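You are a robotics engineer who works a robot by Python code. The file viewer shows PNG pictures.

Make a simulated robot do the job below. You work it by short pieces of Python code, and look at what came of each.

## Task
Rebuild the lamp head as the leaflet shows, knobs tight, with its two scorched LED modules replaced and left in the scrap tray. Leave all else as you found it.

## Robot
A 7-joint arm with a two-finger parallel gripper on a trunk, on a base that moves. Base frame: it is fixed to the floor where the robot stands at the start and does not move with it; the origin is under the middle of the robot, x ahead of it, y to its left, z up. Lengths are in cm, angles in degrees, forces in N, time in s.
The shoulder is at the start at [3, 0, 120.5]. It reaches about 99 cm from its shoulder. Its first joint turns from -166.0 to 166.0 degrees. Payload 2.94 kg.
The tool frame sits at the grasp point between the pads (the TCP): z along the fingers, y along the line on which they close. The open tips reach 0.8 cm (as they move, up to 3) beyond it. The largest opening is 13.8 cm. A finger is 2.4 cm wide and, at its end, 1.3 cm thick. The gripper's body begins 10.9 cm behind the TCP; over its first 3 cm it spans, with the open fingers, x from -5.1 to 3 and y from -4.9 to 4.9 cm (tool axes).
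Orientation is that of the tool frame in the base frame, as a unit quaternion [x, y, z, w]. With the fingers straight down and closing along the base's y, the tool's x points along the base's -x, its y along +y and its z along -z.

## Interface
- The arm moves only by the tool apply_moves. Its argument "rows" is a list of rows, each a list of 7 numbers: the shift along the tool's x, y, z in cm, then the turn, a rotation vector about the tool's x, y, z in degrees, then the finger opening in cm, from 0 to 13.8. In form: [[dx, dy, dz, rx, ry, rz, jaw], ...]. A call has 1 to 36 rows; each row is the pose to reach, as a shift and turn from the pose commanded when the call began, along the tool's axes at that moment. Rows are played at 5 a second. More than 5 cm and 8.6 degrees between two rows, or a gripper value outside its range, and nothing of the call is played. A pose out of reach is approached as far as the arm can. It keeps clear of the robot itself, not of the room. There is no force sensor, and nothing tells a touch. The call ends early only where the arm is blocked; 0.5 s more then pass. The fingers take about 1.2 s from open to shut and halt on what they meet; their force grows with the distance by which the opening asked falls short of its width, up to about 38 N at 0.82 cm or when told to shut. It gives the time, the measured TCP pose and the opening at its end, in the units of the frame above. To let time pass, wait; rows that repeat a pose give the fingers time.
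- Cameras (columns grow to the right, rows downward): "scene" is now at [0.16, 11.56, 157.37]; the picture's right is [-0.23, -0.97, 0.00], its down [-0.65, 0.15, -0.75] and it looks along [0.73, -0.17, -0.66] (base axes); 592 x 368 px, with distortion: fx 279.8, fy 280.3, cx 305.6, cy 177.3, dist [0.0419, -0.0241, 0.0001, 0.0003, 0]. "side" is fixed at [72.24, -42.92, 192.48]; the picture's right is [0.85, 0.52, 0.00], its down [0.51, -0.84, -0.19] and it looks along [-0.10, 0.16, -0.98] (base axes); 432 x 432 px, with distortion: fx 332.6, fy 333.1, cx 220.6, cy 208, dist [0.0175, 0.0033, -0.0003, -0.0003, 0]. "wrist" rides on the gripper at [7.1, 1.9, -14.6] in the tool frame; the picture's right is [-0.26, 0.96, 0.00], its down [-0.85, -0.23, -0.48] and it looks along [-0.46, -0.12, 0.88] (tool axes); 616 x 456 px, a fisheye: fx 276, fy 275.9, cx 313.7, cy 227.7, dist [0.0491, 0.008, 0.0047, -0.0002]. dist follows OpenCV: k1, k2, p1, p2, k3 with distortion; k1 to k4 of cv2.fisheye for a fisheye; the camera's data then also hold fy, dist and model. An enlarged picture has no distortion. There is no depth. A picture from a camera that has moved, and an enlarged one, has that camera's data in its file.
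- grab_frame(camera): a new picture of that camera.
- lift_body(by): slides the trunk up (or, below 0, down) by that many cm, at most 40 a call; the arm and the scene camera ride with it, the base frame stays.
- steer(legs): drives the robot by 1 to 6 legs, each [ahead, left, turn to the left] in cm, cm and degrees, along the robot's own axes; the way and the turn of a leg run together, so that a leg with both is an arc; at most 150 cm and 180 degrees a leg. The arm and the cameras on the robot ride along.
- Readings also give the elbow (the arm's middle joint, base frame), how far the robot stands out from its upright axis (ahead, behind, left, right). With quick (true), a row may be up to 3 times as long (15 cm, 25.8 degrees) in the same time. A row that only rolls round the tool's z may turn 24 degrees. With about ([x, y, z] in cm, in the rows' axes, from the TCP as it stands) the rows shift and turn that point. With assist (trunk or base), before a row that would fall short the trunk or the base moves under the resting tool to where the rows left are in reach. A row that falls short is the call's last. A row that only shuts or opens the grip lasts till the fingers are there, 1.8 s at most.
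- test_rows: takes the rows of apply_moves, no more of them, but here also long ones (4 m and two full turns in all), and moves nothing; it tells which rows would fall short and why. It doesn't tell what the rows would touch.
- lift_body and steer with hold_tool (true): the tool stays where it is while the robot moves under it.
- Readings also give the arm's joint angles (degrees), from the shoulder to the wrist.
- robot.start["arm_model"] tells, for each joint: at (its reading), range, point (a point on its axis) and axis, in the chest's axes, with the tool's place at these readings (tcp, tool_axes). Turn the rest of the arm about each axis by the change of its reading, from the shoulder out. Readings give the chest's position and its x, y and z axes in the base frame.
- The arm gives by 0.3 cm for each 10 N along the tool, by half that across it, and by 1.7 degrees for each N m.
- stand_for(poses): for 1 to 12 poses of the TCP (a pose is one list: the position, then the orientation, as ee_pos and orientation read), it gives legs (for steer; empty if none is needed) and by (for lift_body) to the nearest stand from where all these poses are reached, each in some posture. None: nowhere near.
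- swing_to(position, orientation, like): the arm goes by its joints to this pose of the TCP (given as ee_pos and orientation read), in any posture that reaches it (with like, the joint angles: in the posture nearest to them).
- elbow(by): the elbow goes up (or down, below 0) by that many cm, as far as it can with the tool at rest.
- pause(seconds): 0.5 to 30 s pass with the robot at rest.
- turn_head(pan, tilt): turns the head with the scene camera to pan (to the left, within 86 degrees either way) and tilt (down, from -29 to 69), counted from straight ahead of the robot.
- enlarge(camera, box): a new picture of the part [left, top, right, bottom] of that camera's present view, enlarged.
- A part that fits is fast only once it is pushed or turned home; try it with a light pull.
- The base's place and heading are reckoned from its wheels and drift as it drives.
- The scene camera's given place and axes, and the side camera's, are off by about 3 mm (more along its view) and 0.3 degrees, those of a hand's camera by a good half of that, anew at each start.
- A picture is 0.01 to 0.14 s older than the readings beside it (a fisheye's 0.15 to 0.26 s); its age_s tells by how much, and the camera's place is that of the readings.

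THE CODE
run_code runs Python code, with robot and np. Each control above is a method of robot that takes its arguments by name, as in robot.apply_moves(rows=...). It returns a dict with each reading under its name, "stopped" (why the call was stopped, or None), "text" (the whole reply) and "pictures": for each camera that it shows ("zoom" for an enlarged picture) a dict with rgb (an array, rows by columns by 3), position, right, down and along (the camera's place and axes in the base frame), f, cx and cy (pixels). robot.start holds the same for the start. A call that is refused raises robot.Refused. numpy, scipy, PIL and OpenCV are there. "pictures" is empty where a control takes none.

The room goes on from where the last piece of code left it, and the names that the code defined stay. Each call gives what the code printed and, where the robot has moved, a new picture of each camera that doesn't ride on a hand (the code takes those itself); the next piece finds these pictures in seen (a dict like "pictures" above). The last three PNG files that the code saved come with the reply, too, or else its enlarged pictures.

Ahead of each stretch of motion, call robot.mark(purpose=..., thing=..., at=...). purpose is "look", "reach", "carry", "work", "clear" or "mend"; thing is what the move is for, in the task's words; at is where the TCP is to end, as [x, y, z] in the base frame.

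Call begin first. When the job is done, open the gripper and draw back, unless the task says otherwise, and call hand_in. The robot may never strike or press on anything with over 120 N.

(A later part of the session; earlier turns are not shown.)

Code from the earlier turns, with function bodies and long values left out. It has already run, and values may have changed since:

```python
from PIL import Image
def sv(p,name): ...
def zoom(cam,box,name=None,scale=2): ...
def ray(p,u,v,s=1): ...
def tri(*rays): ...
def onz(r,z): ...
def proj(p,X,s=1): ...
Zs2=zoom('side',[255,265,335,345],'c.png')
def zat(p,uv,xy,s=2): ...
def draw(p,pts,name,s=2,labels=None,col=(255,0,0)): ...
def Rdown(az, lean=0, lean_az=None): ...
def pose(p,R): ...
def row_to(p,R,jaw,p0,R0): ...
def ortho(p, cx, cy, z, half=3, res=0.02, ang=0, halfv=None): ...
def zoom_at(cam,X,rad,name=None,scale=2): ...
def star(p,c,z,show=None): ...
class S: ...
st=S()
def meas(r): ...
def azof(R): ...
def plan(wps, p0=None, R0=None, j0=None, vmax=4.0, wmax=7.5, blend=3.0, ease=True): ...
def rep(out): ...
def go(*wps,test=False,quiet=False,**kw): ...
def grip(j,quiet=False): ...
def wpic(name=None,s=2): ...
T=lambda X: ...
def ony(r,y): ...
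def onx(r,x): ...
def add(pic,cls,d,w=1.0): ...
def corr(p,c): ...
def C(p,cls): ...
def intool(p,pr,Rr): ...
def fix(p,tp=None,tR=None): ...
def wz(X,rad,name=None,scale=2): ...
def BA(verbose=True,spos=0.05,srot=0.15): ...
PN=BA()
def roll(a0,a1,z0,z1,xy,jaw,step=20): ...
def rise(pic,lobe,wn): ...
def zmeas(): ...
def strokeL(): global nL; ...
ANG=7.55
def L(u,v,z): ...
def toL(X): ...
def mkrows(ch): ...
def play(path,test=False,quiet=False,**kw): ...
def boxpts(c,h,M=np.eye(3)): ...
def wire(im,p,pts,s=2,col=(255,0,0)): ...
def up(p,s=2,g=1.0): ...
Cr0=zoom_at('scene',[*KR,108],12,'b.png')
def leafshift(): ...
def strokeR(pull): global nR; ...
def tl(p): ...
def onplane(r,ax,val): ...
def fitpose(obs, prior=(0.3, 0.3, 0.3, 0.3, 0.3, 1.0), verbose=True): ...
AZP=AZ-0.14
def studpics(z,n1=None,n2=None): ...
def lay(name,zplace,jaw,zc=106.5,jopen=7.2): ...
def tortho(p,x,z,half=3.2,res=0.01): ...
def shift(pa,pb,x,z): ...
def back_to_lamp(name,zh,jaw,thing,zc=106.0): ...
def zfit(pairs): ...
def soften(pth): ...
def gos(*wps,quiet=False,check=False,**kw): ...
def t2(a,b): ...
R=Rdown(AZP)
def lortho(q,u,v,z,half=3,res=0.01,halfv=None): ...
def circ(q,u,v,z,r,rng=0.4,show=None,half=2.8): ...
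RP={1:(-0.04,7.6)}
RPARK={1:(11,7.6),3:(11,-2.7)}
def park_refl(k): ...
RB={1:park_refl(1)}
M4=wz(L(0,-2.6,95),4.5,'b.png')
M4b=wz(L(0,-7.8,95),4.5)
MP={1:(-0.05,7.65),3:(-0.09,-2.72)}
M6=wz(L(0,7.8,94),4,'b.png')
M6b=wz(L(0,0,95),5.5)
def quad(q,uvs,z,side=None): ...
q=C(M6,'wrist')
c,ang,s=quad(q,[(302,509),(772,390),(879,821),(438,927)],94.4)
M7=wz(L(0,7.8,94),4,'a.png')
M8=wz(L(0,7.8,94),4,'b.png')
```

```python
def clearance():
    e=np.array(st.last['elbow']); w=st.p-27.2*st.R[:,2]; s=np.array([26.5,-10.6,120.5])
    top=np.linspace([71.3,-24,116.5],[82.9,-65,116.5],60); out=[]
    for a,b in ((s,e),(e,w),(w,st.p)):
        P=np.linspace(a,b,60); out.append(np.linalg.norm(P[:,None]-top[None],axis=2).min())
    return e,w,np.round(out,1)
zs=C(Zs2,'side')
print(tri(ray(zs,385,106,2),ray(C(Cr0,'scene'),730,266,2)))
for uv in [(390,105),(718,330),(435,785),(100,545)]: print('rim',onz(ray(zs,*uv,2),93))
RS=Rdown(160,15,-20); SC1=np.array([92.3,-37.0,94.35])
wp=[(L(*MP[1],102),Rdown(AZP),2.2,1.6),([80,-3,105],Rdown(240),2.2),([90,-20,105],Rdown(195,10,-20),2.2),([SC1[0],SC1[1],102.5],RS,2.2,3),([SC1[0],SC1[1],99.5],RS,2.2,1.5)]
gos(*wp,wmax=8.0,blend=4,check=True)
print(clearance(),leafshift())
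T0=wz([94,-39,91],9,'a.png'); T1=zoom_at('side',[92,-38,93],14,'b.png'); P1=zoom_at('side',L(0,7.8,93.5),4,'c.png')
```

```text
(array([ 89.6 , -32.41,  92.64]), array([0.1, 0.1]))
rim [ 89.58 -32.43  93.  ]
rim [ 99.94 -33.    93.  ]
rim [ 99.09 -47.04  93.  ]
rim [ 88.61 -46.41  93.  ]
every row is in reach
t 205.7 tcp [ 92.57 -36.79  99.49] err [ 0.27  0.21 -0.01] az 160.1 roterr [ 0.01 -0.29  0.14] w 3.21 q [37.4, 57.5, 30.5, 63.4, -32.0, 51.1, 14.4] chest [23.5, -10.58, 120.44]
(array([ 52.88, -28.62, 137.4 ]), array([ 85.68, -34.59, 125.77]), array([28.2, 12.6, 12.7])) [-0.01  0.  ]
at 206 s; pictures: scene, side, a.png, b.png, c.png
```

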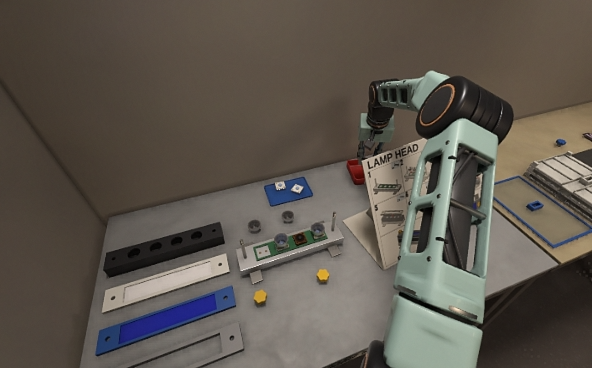

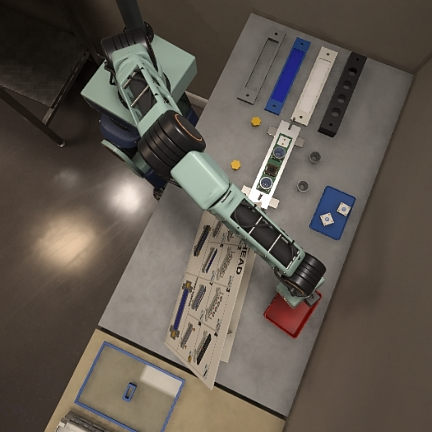

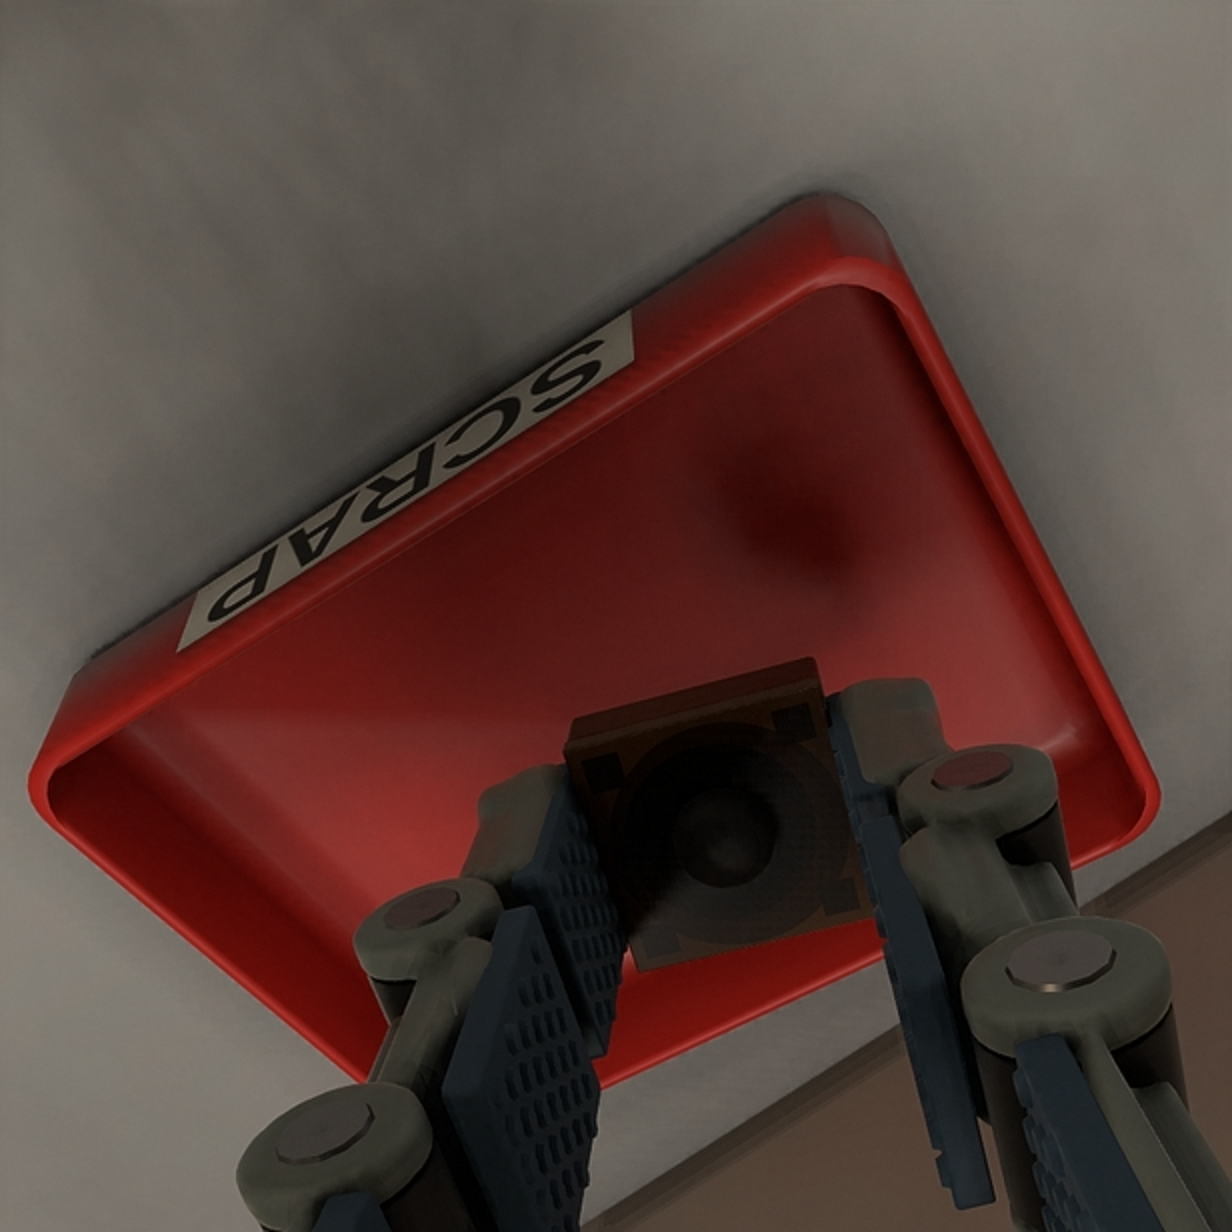

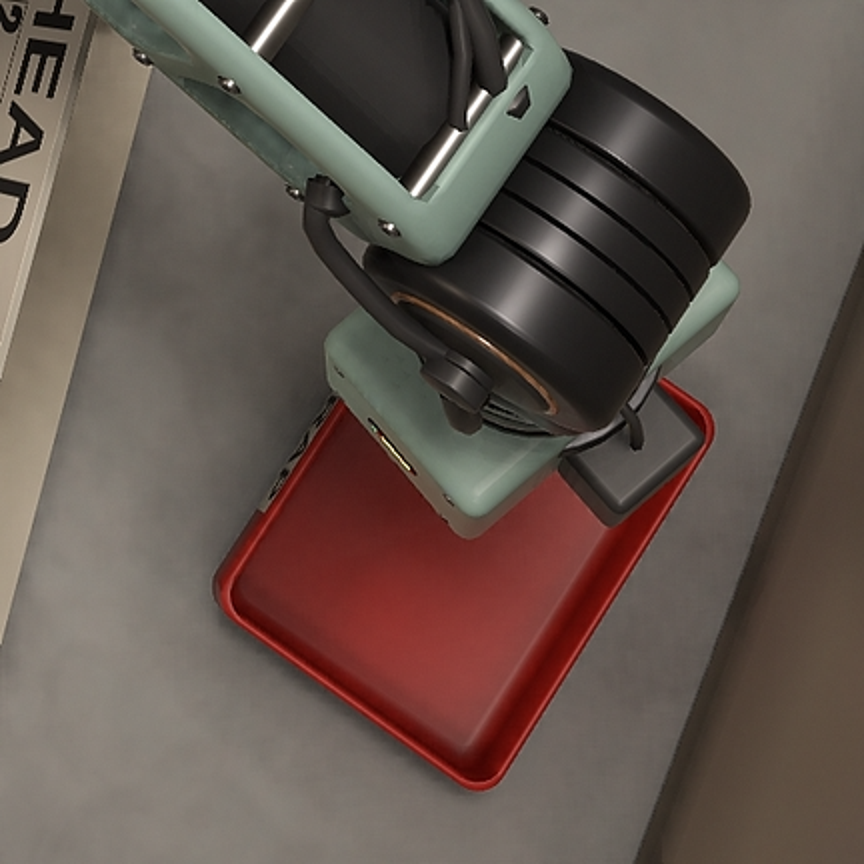

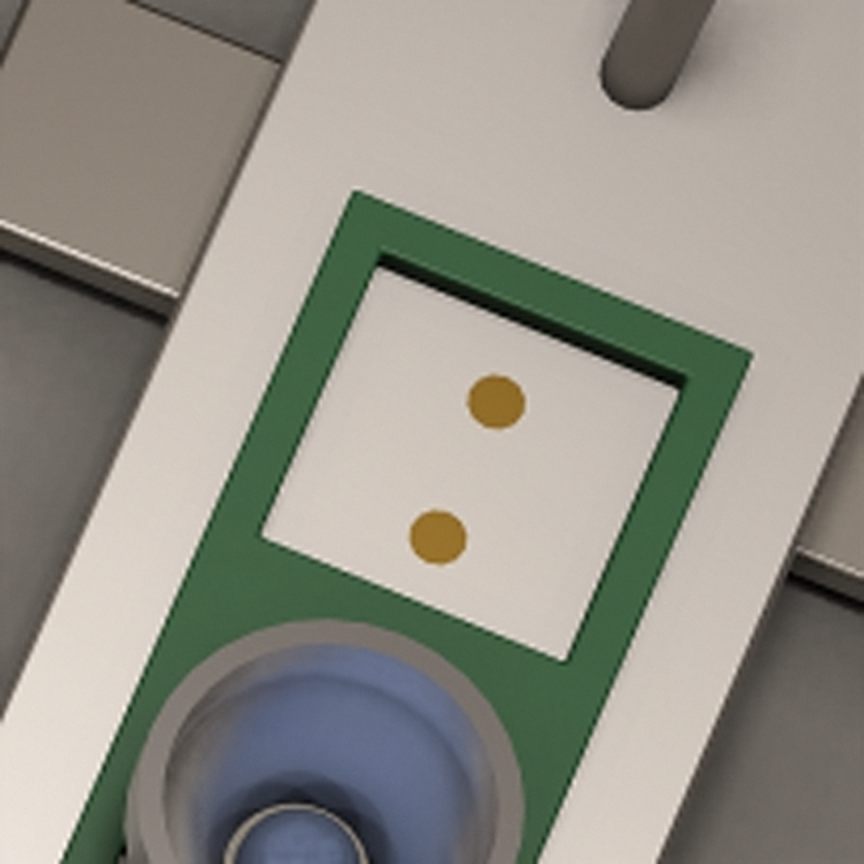

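```python
go((SC1+[0,0,1.0],RS,2.2,1.5),(SC1,RS,2.2,0.5))
print(clearance())
robot.mark(purpose='clear',thing='first scorched LED module',at=list(SC1+[0,0,6]))
grip(4.4)
T2=wz([93.2,-37.3,91],5,'a.png')
SA=np.mean([PN[k] for k in ('A1','A2','A3','A4')],0); SB=np.mean([PN[k] for k in ('B1','B2','B3','B4')],0); print(SA,SB)
SA=SA+[-0.1,-0.15,0]
robot.mark(purpose='reach',thing='spare LED module',at=[SA[0],SA[1],93.8])
gos((SC1+[0,0,6],RS,4.4,2),([93,-20,101],Rdown(172,6,-20),4.4),([SA[0],SA[1],99.5],Rdown(180.6),4.4,3.5),([SA[0],SA[1],96.2],Rdown(180.6),4.4,1.2),([SA[0],SA[1],95.8],Rdown(180.6),4.4,0.3),blend=3,check=True)
print(leafshift())
S1=wz([SA[0],SA[1],91],4.5,'b.png'); S1b=wz([SB[0],SB[1],91],5,'c.png')
```

```text
t 207.3 tcp [ 92.44 -36.8   94.46] err [0.14 0.2  0.11] az 160.1 roterr [ 0.12 -0.31  0.15] w 3.21 q [36.5, 61.3, 28.3, 64.2, -32.9, 46.1, 15.4] chest [23.52, -10.58, 120.43]
(array([ 54.41, -29.01, 135.2 ]), array([ 85.68, -34.59, 120.62]), array([25.7,  8.7, 11.6]))
t 207.8 tcp [ 92.44 -36.79  94.47] err [0.14 0.21 0.12] az 160.1 roterr [ 0.12 -0.31  0.15] w 4.4 q [36.4, 61.3, 28.3, 64.2, -32.9, 46.1, 15.4] chest [23.5, -10.58, 120.44]
[94.01 -6.54 91.52] [ 91.09 -12.    91.52]
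every row is in reach
t 212.0 tcp [93.89 -6.58 95.77] err [-0.02  0.11 -0.03] az 180.7 roterr [ 0.23 -0.23  0.09] w 4.4 q [9.6, 67.3, 33.2, 49.1, -32.3, 70.4, 15.8] chest [23.6, -10.58, 120.49]
[-0.  0.]
at 212 s; pictures: scene, side, a.png, b.png, c.png
```

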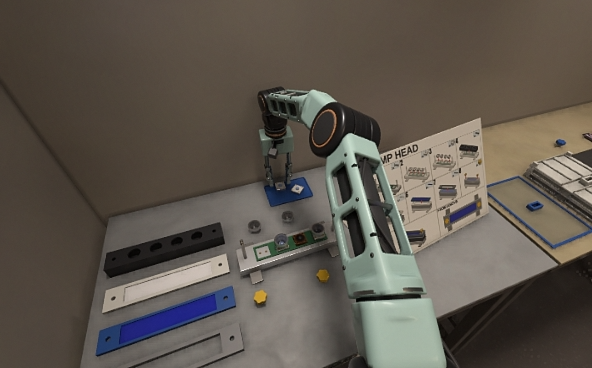

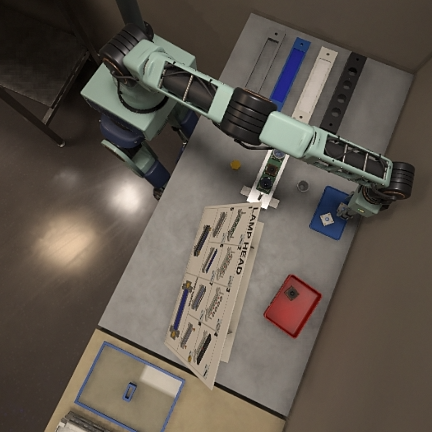

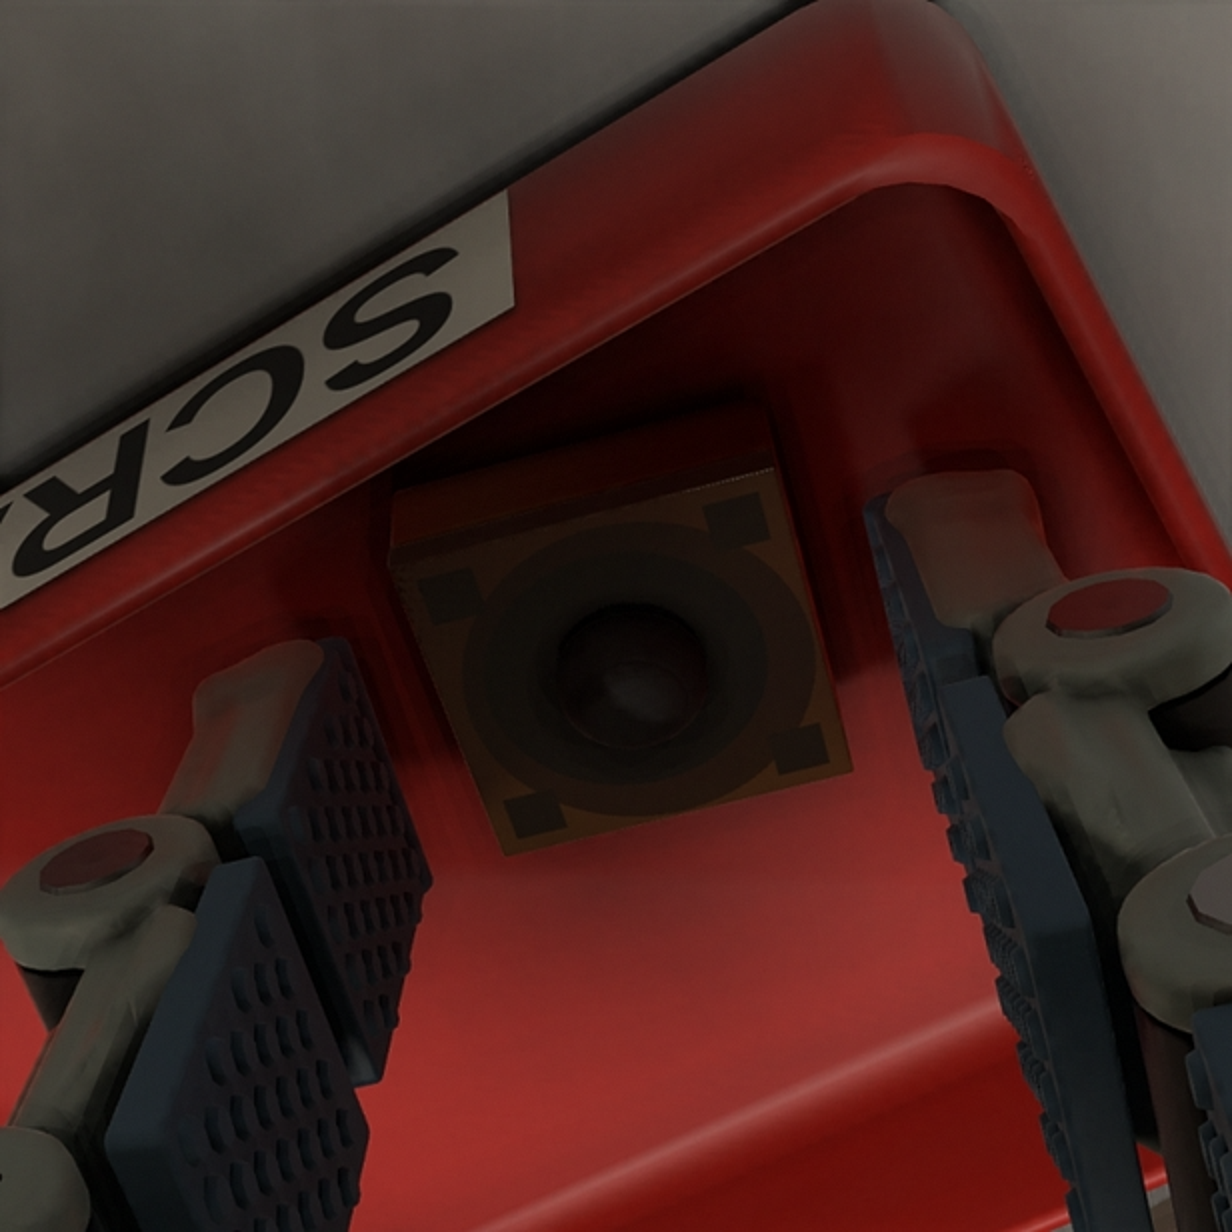

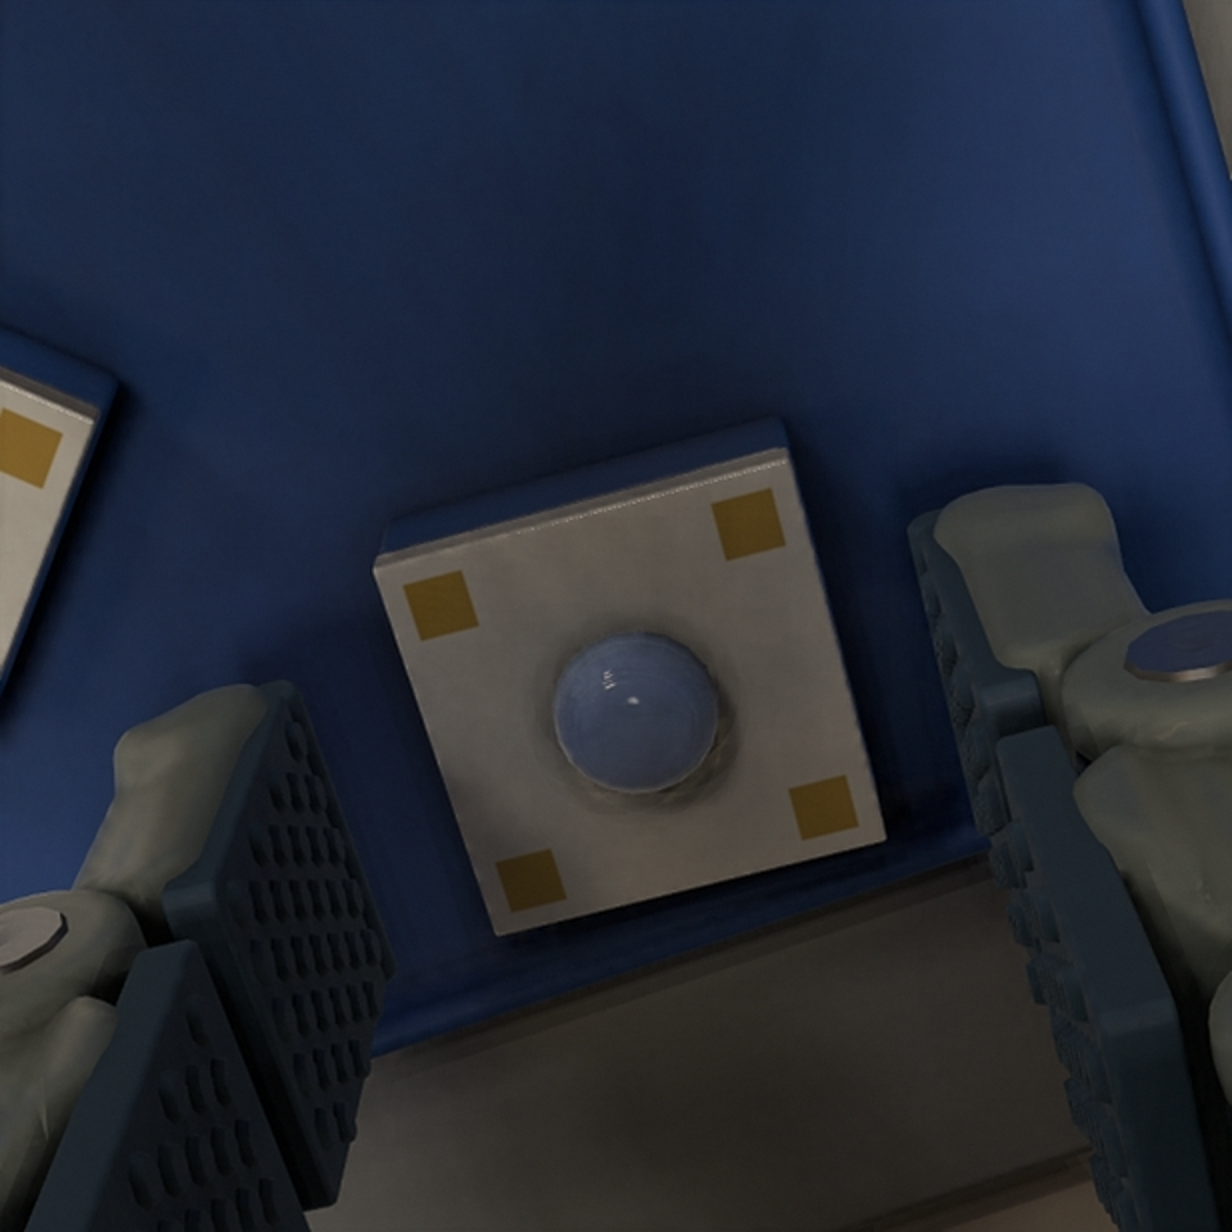

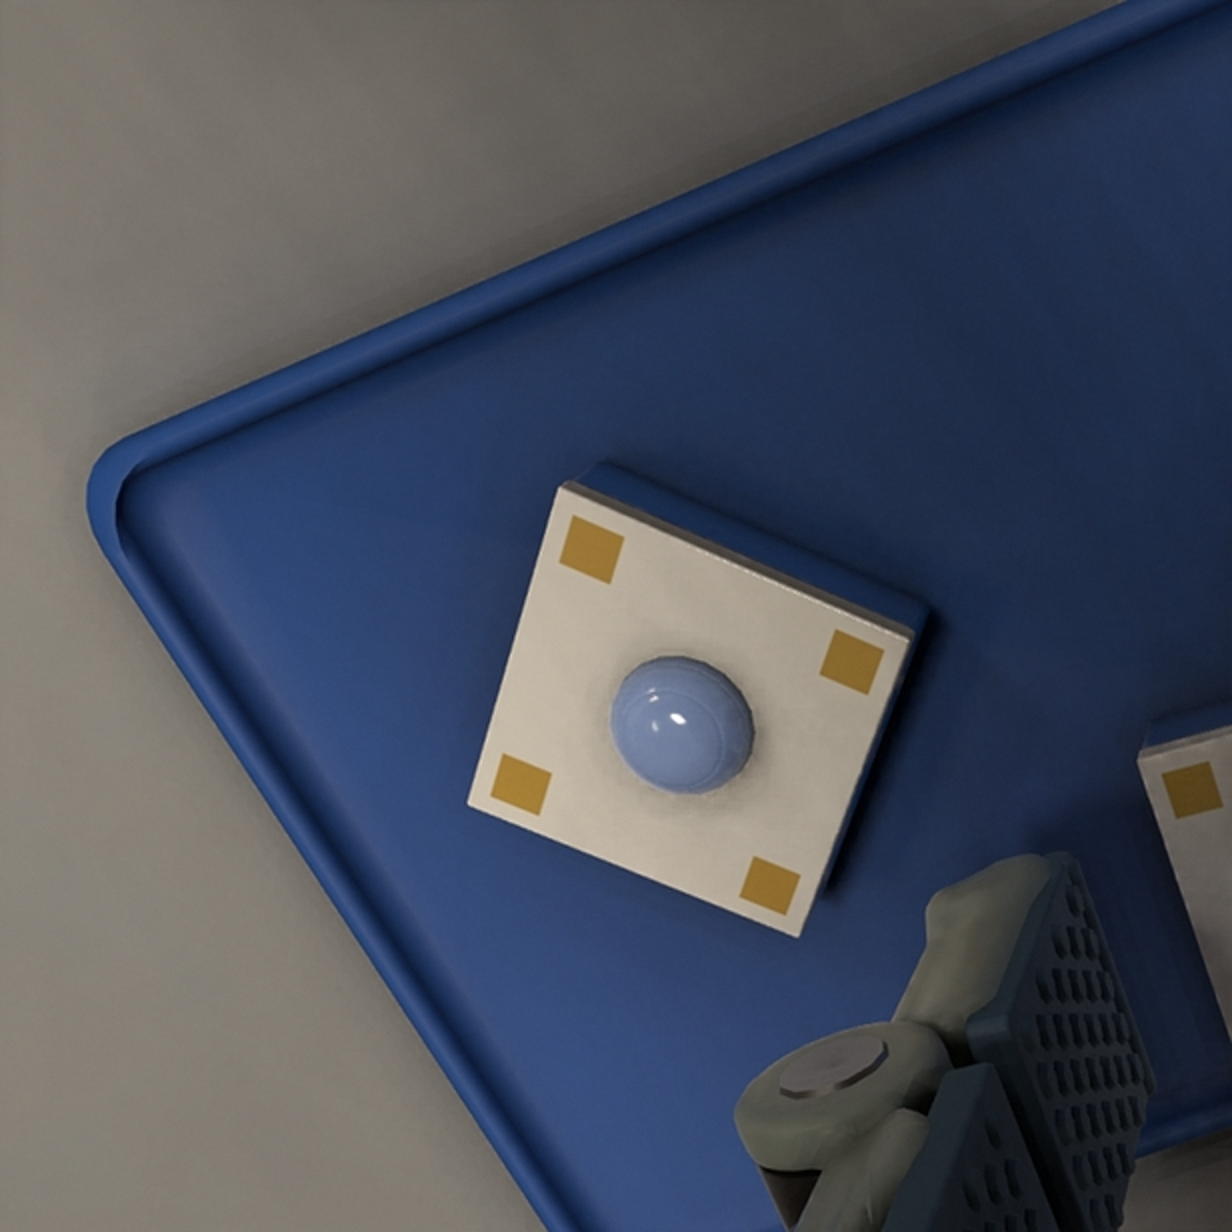

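```python
qa,qb=C(S1,'wrist'),C(S1b,'wrist')
A_uv=[(373,571),(789,458),(887,840),(496,937)]; B_uv=[(559,487),(911,641),(800,938),(467,804)]
print('old',quad(C(M7,'wrist'),[(311,528),(787,408),(897,840),(450,945)],94.4),quad(C(M8,'wrist'),[(304,590),(799,464),(914,914),(450,1022)],95.75))
for z in (91.2,91.4,91.6):
    a=quad(qa,A_uv,z); b=quad(qb,B_uv,z); print(z,L(*a[0],0)[:2],a[1]+ANG,a[2],'|',L(*b[0],0)[:2],b[1]+ANG,b[2],np.linalg.norm(a[0]-b[0]))
Cs=zoom_at('scene',[92.5,-9,91.5],6,'a.png'); Ss=zoom_at('side',[92.5,-9,91.5],6,'b.png')
for uv in [(100,490),(1135,10),(540,1200)]: print('rim',onz(ray(qb,*uv,2),90.7))
```

```text
old (array([-0.14,  7.65]), np.float64(-0.5547988155374535), np.float64(3.178707819308465)) (array([-0.14,  7.64]), np.float64(-0.48684067227486855), np.float64(3.163496739647475))
91.2 [94.14 -6.79] 0.6809421756094478 3.2113462890097084 | [ 91.16 -12.3 ] 50.325560335184974 3.213465803944114 6.25691233452705
91.4 [94.06 -6.77] 0.6809421756095011 3.178157372781187 | [ 91.11 -12.22] 50.325560335185 3.180254982758205 6.19224782293871
91.6 [93.98 -6.75] 0.6809421756095073 3.1449684565526637 | [ 91.07 -12.14] 50.32556033518491 3.1470441615723 6.127583311350377
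rim [ 87.94 -16.67  90.7 ]
rim [86.64 -6.61 90.7 ]
rim [ 95.71 -16.    90.7 ]
at 212 s; pictures: a.png, b.png
```

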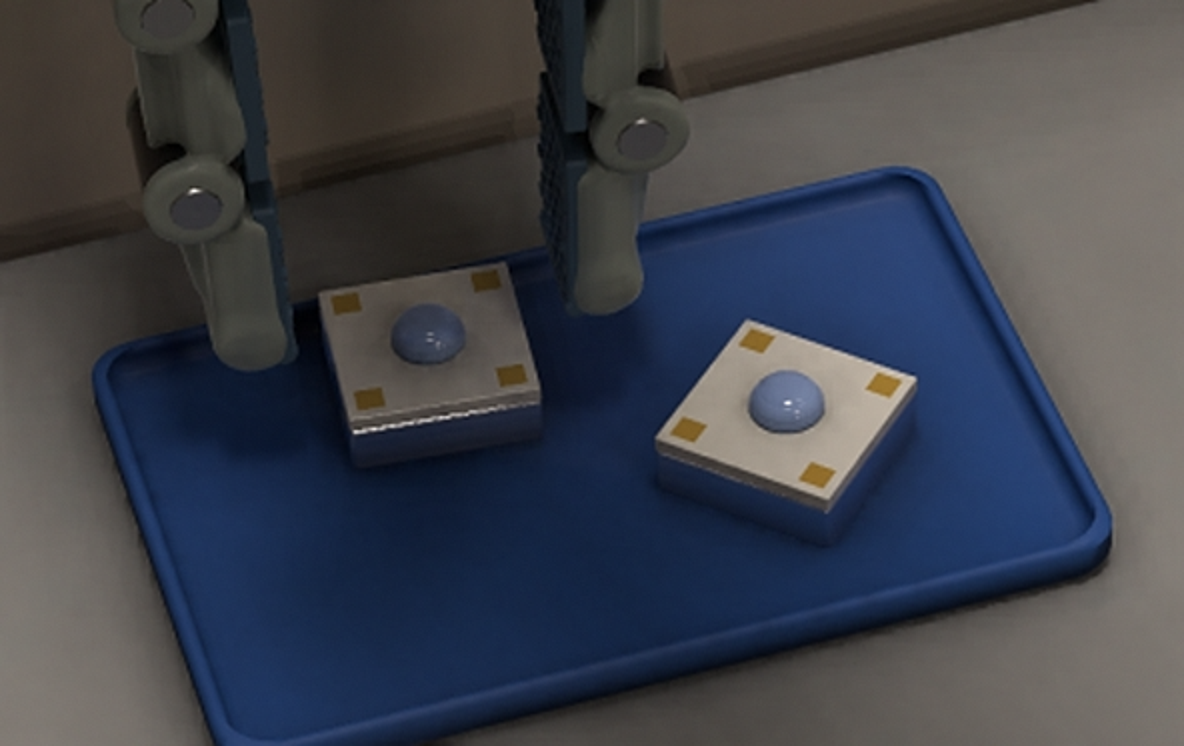

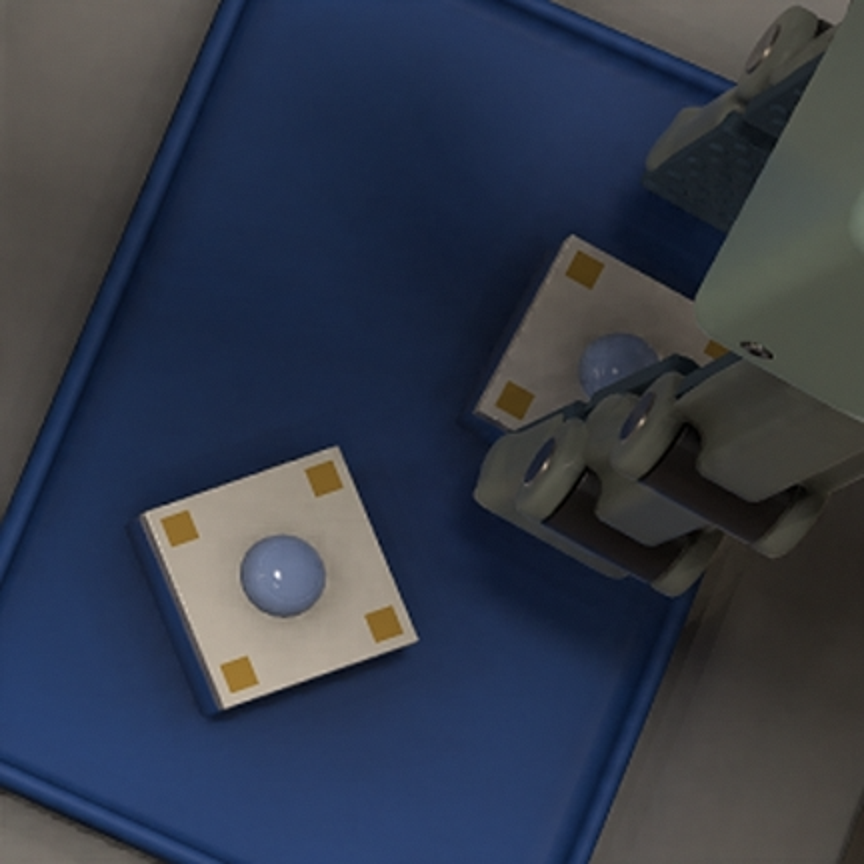

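```python
SA=np.array([94.06,-6.76]); SB=np.array([91.11,-12.22]); RA=Rdown(180.9)
go(([*SA,93.87],RA,4.2,0.7))
grip(2.2)
S2=wz([*SA,91],4,'a.png')
robot.mark(purpose='carry',thing='spare LED module',at=list(L(-0.12,7.65,96.85)))
R=Rdown(AZP)
gos(([*SA,97.5],RA,2.2,1.3),([86,-3,103],Rdown(215),2.2),(L(2.5,7.65,103),Rdown(268),2.2),(L(-0.1,7.65,101),R,2.2,1.5),(L(-0.1,7.65,98.6),R,2.2,1.0),(L(-0.1,7.65,98.2),R,2.2,0.25),wmax=8,blend=2.5,check=True)
S3=wz(L(0,7.8,94),4,'b.png'); Cm=zoom_at('scene',L(0,7.8,95),4,'c.png')
```

```text
t 213.3 tcp [94.16 -6.5  93.86] err [ 0.1   0.26 -0.01] az 181.1 roterr [ 0.   -0.23  0.25] w 4.19 q [9.3, 69.2, 32.7, 48.3, -32.5, 69.2, 15.2] chest [23.6, -10.58, 120.49]
t 214.0 tcp [94.16 -6.51 93.86] err [ 0.1   0.25 -0.01] az 181.1 roterr [ 0.   -0.23  0.25] w 3.18 q [9.3, 69.2, 32.7, 48.3, -32.6, 69.2, 15.2] chest [23.6, -10.58, 120.49]
every row is in reach
t 218.9 tcp [67.51  2.03 98.2 ] err [0.02 0.1  0.  ] az 277.7 roterr [ 0.09 -0.08  0.29] w 3.18 q [28.4, 40.7, 57.3, 116.8, -46.7, 48.8, -41.3] chest [23.58, -10.56, 120.49]
at 219 s; pictures: scene, side, a.png, b.png, c.png
```

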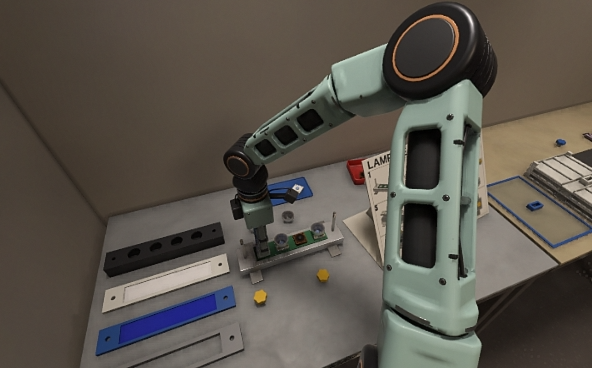

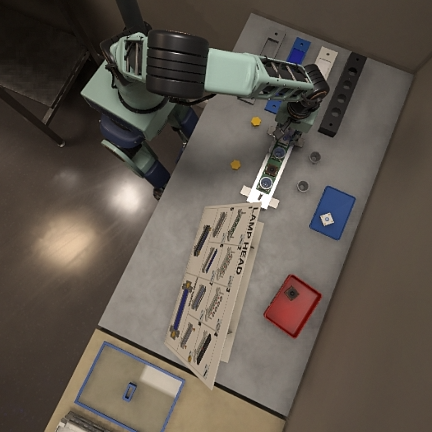

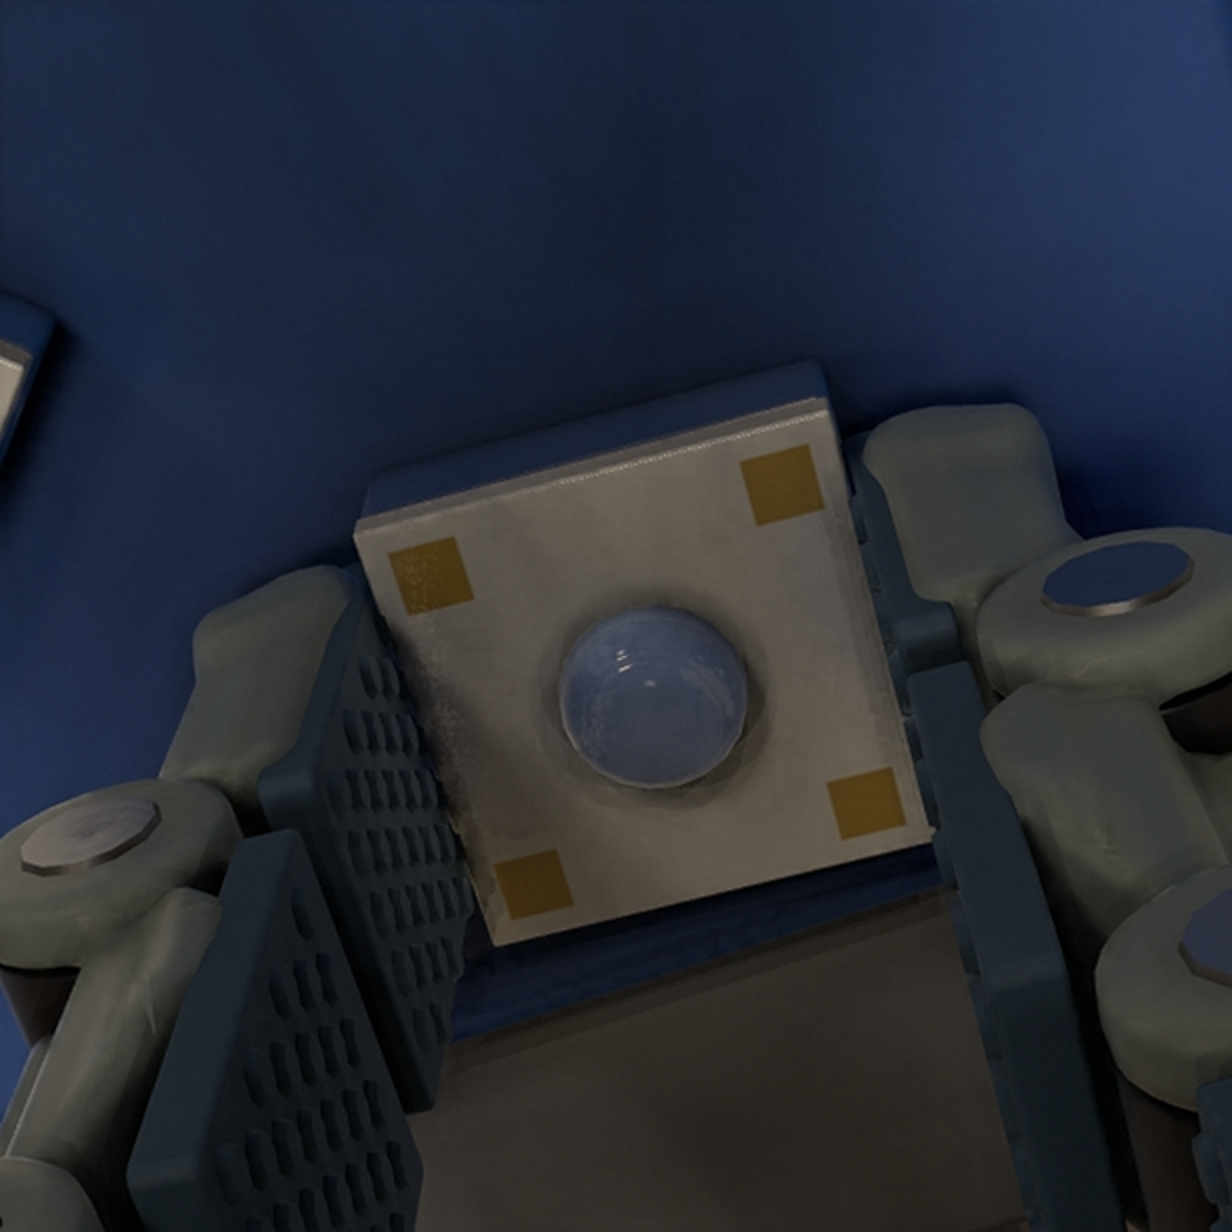

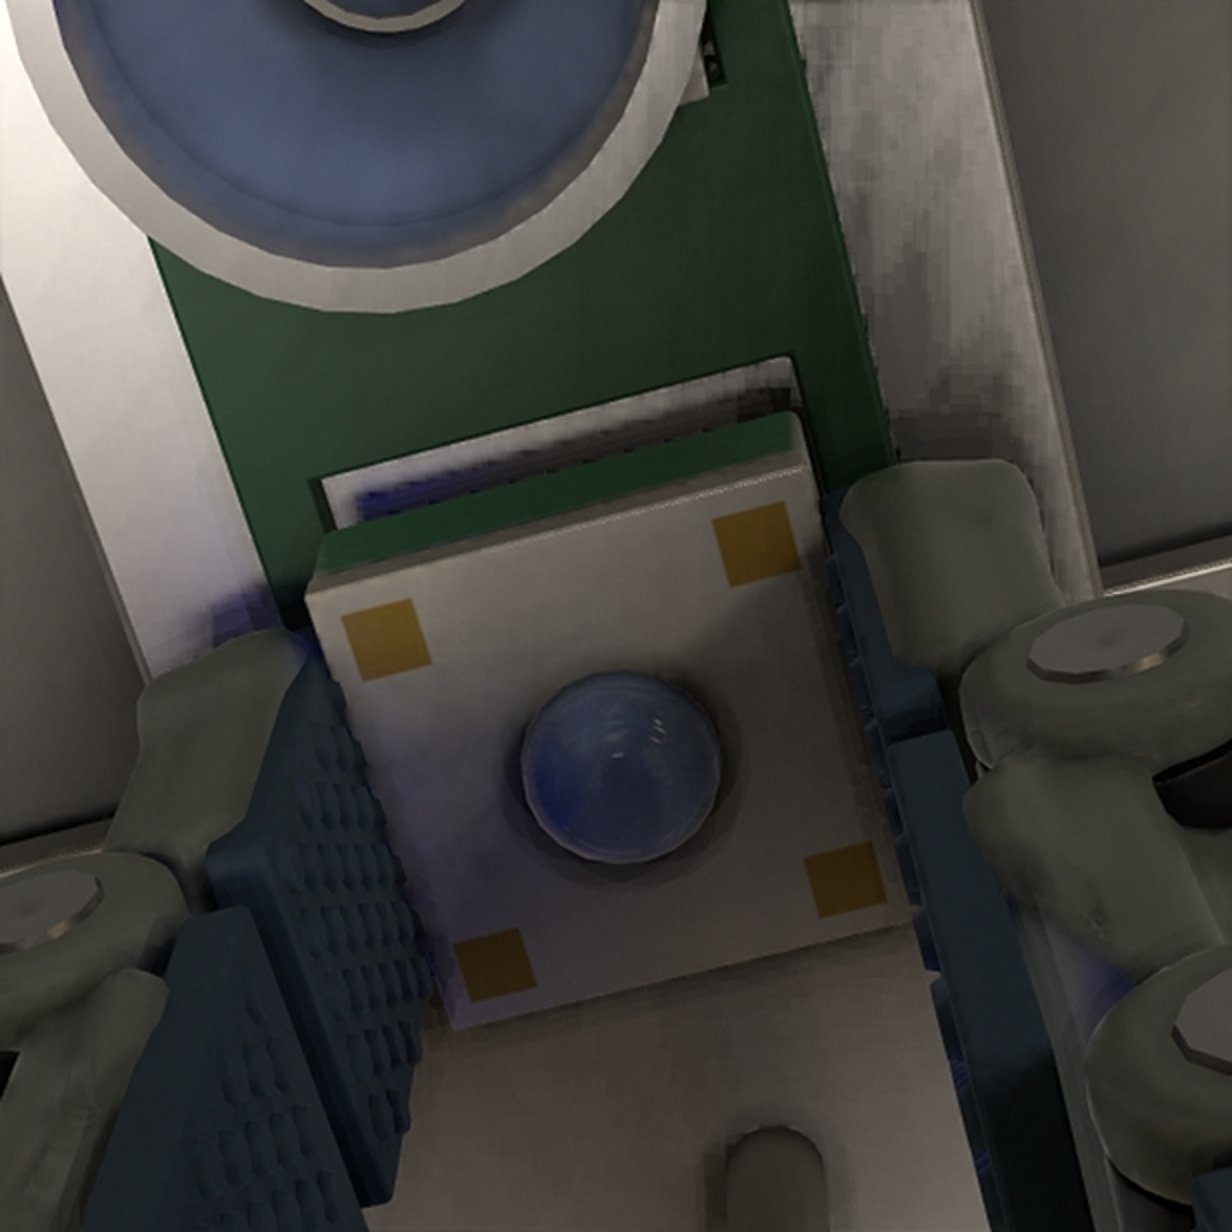

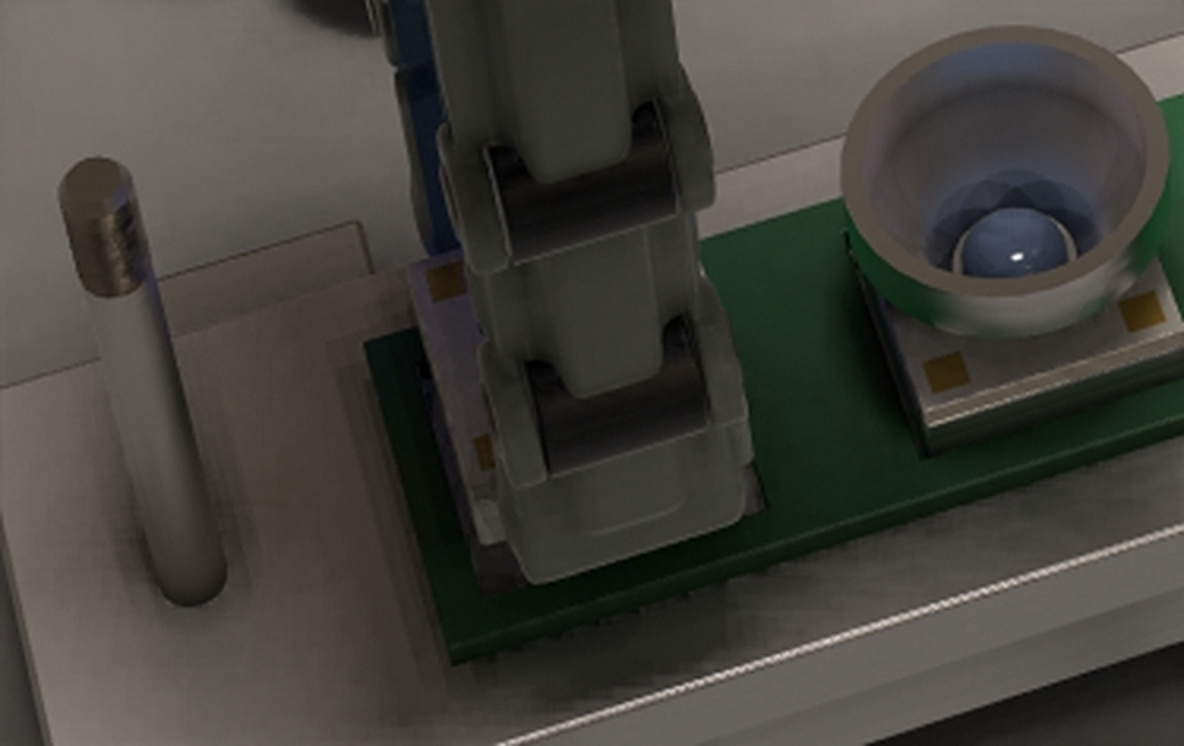

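```python
def pocket_off(pic,mod,pk,ztop):
    q=C(pic,'wrist'); c,a,s=quad(q,mod,ztop)
    P=np.array([toL(onz(ray(q,*uv,2),93.6))[:2] for uv in pk]); wdt=np.linalg.norm(P[0]-P[1]); pc=P.mean(0)+[0,wdt/2]
    print('module',c,round(a,2),round(s,3),'pocket',pc,round(wdt,3),'move by',pc-c); return pc-c
pocket_off(M6,[(302,509),(772,390),(879,821),(438,927)],[(290,460),(776,334)],94.4)
pocket_off(M7,[(311,528),(787,408),(897,840),(450,945)],[(291,479),(785,351)],94.4)
pocket_off(M8,[(304,590),(799,464),(914,914),(450,1022)],[(298,467),(782,342)],95.75)
d=pocket_off(S3,[(306,596),(804,467),(918,921),(454,1030)],[(308,479),(794,352)],95.73)
```

```text
module [-0.13  7.65] -0.58 3.158 pocket [-0.14  7.64] 3.368 move by [-0.   -0.01]
module [-0.14  7.65] -0.55 3.179 pocket [-0.09  7.65] 3.403 move by [0.05 0.  ]
module [-0.14  7.64] -0.49 3.163 pocket [-0.07  7.61] 3.392 move by [ 0.07 -0.03]
module [-0.11  7.6 ] -0.42 3.151 pocket [-0.08  7.63] 3.38 move by [0.03 0.03]
at 219 s; pictures: none, as the robot has not moved
```

```python
play([(L(-0.06,7.68,z),R,2.2) for z in (97.8,97.5,97.3,97.1,96.9,96.78,96.75)])
print(zmeas()-st.p[2])
S4=wz(L(0,7.8,94),4,'b.png'); Cm=zoom_at('scene',L(0,7.8,95),4,'c.png')
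```

```text
t 220.4 tcp [67.68  1.97 96.85] err [0.15 0.   0.1 ] az 277.7 roterr [0.   0.   0.29] w 3.18 q [27.1, 42.0, 55.5, 116.8, -48.2, 47.6, -40.2] chest [23.55, -10.58, 120.5]
0.11499999999999488
at 220 s; pictures: scene, side, b.png, c.png
```

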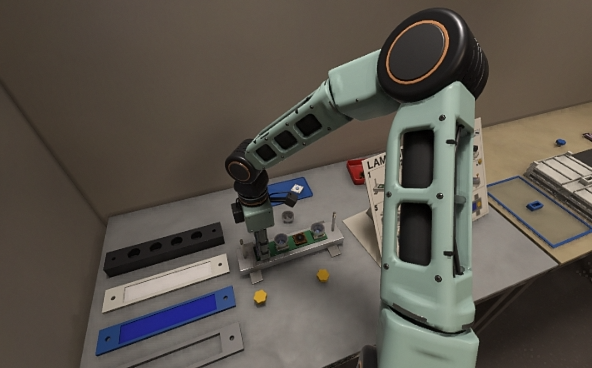

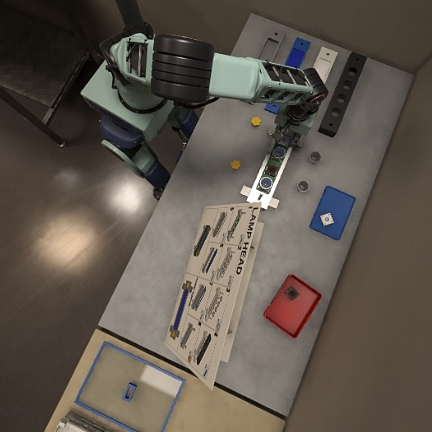

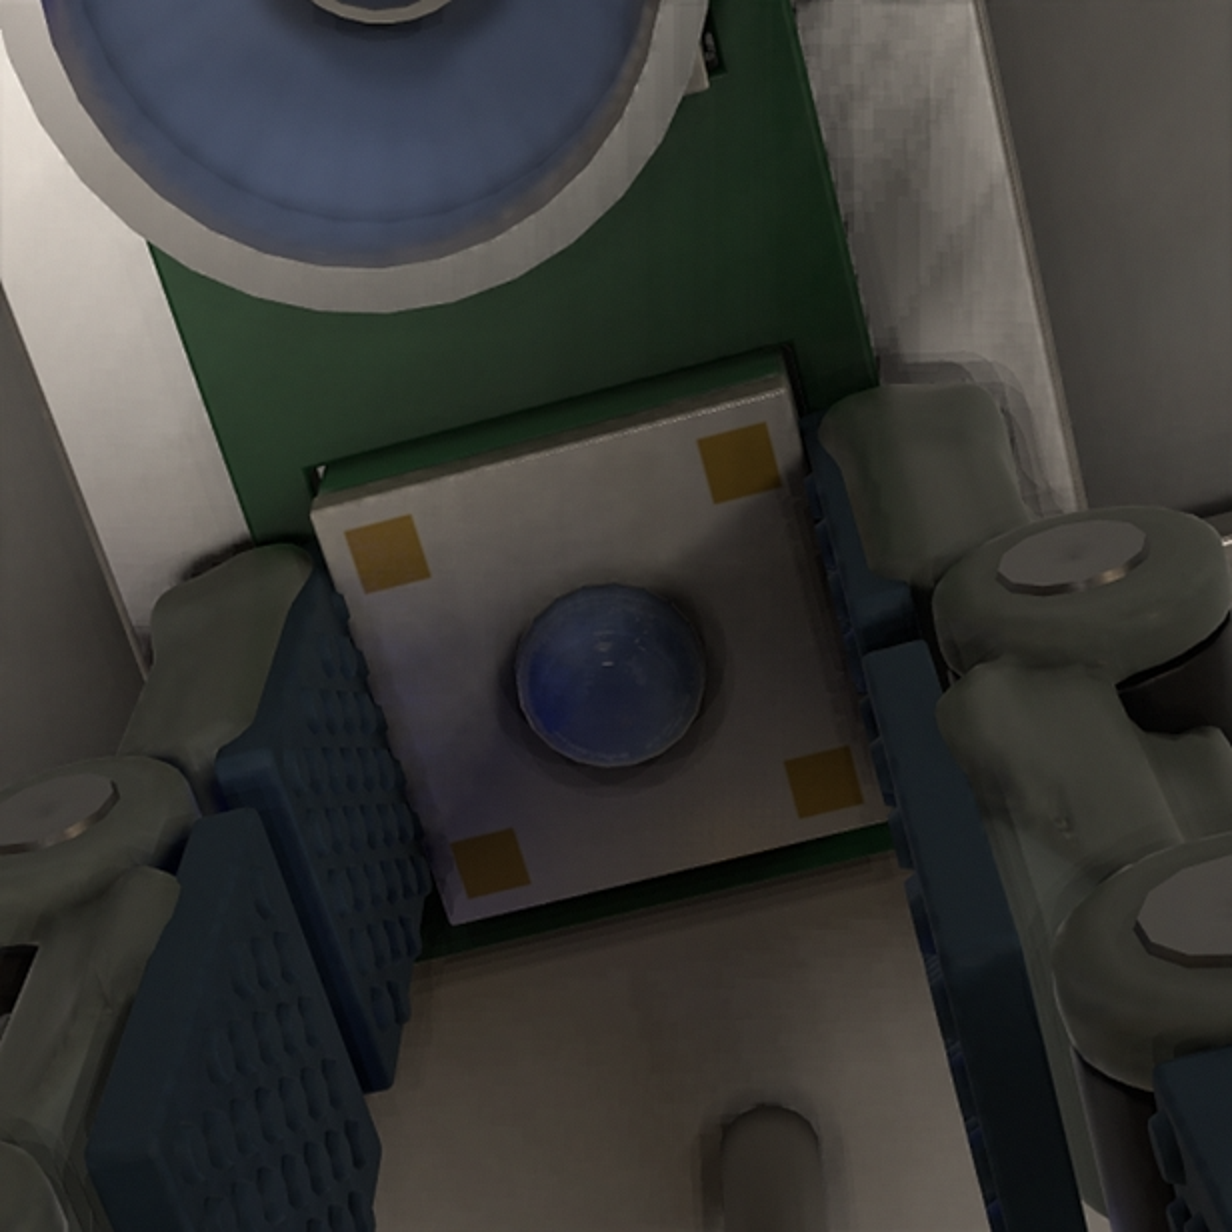

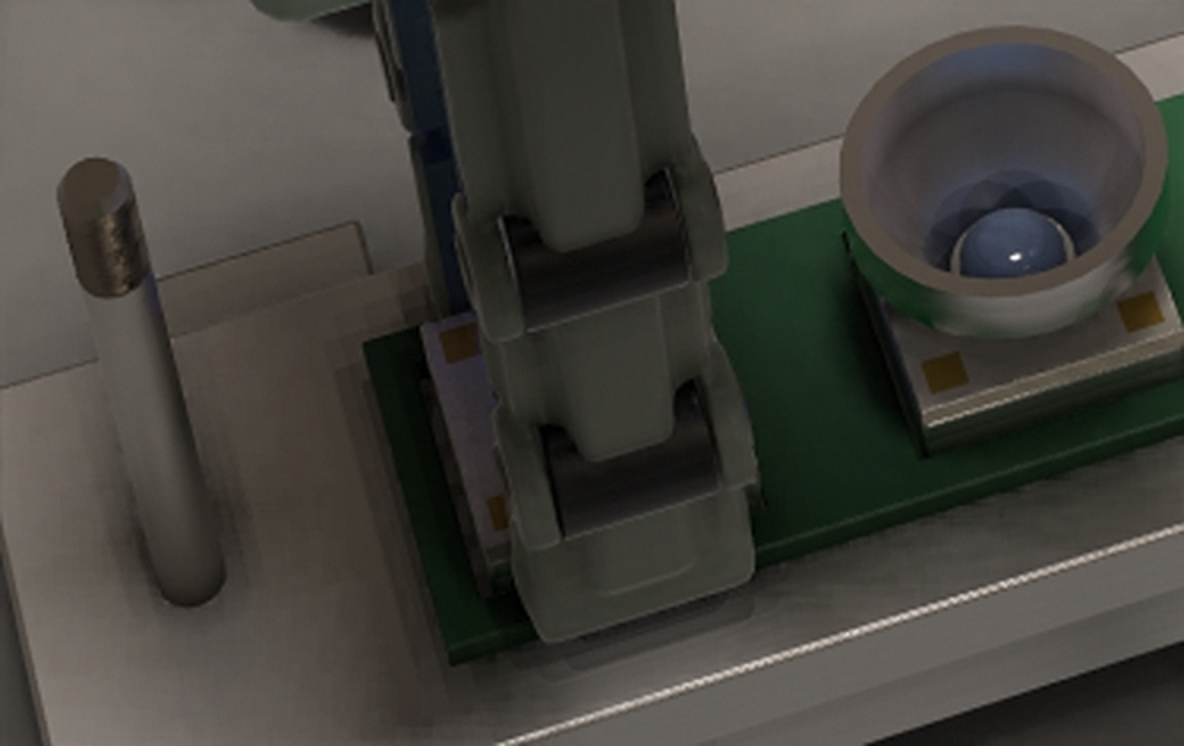

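```python
robot.mark(purpose='work',thing='spare LED module',at=list(L(-0.06,7.68,96.5)))
play([(L(-0.06,7.68,z),R,2.2) for z in (96.55,96.45,96.44)])
S5=wz(L(0,7.8,94),4); C5=zoom('scene',[246,236,280,268])
play([(L(-0.06,7.68,z),R,2.2) for z in (96.8,97.02,97.05)])
S6=wz(L(0,7.8,94),4); C6=zoom('scene',[246,236,280,268])
ims=[lortho(C(p,'wrist'),0,7.0,93.6,3,0.01) for p in (M7,S4,S5,S6)]
Image.fromarray(np.clip(np.vstack([np.hstack(ims[:2]),np.hstack(ims[2:])])*2.0,0,255).astype(np.uint8)).save('a.png')
Image.fromarray(np.hstack([up(C5,2,2)[:,200:900],up(C6,2,2)[:,200:900]])).save('b.png')
```

```text
t 221.1 tcp [67.68  1.97 96.84] err [0.15 0.   0.4 ] az 277.7 roterr [ 0.09 -0.08  0.29] w 3.18 q [27.0, 42.0, 55.4, 116.7, -48.2, 47.5, -40.3] chest [23.54, -10.69, 120.43]
t 222.0 tcp [67.55  2.09 97.02] err [ 0.02  0.12 -0.03] az 277.5 roterr [ 0.09 -0.08  0.13] w 3.18 q [27.2, 41.7, 55.6, 116.9, -48.0, 47.5, -40.4] chest [23.72, -10.56, 120.53]
at 222 s; pictures: scene, side, a.png, b.png
```

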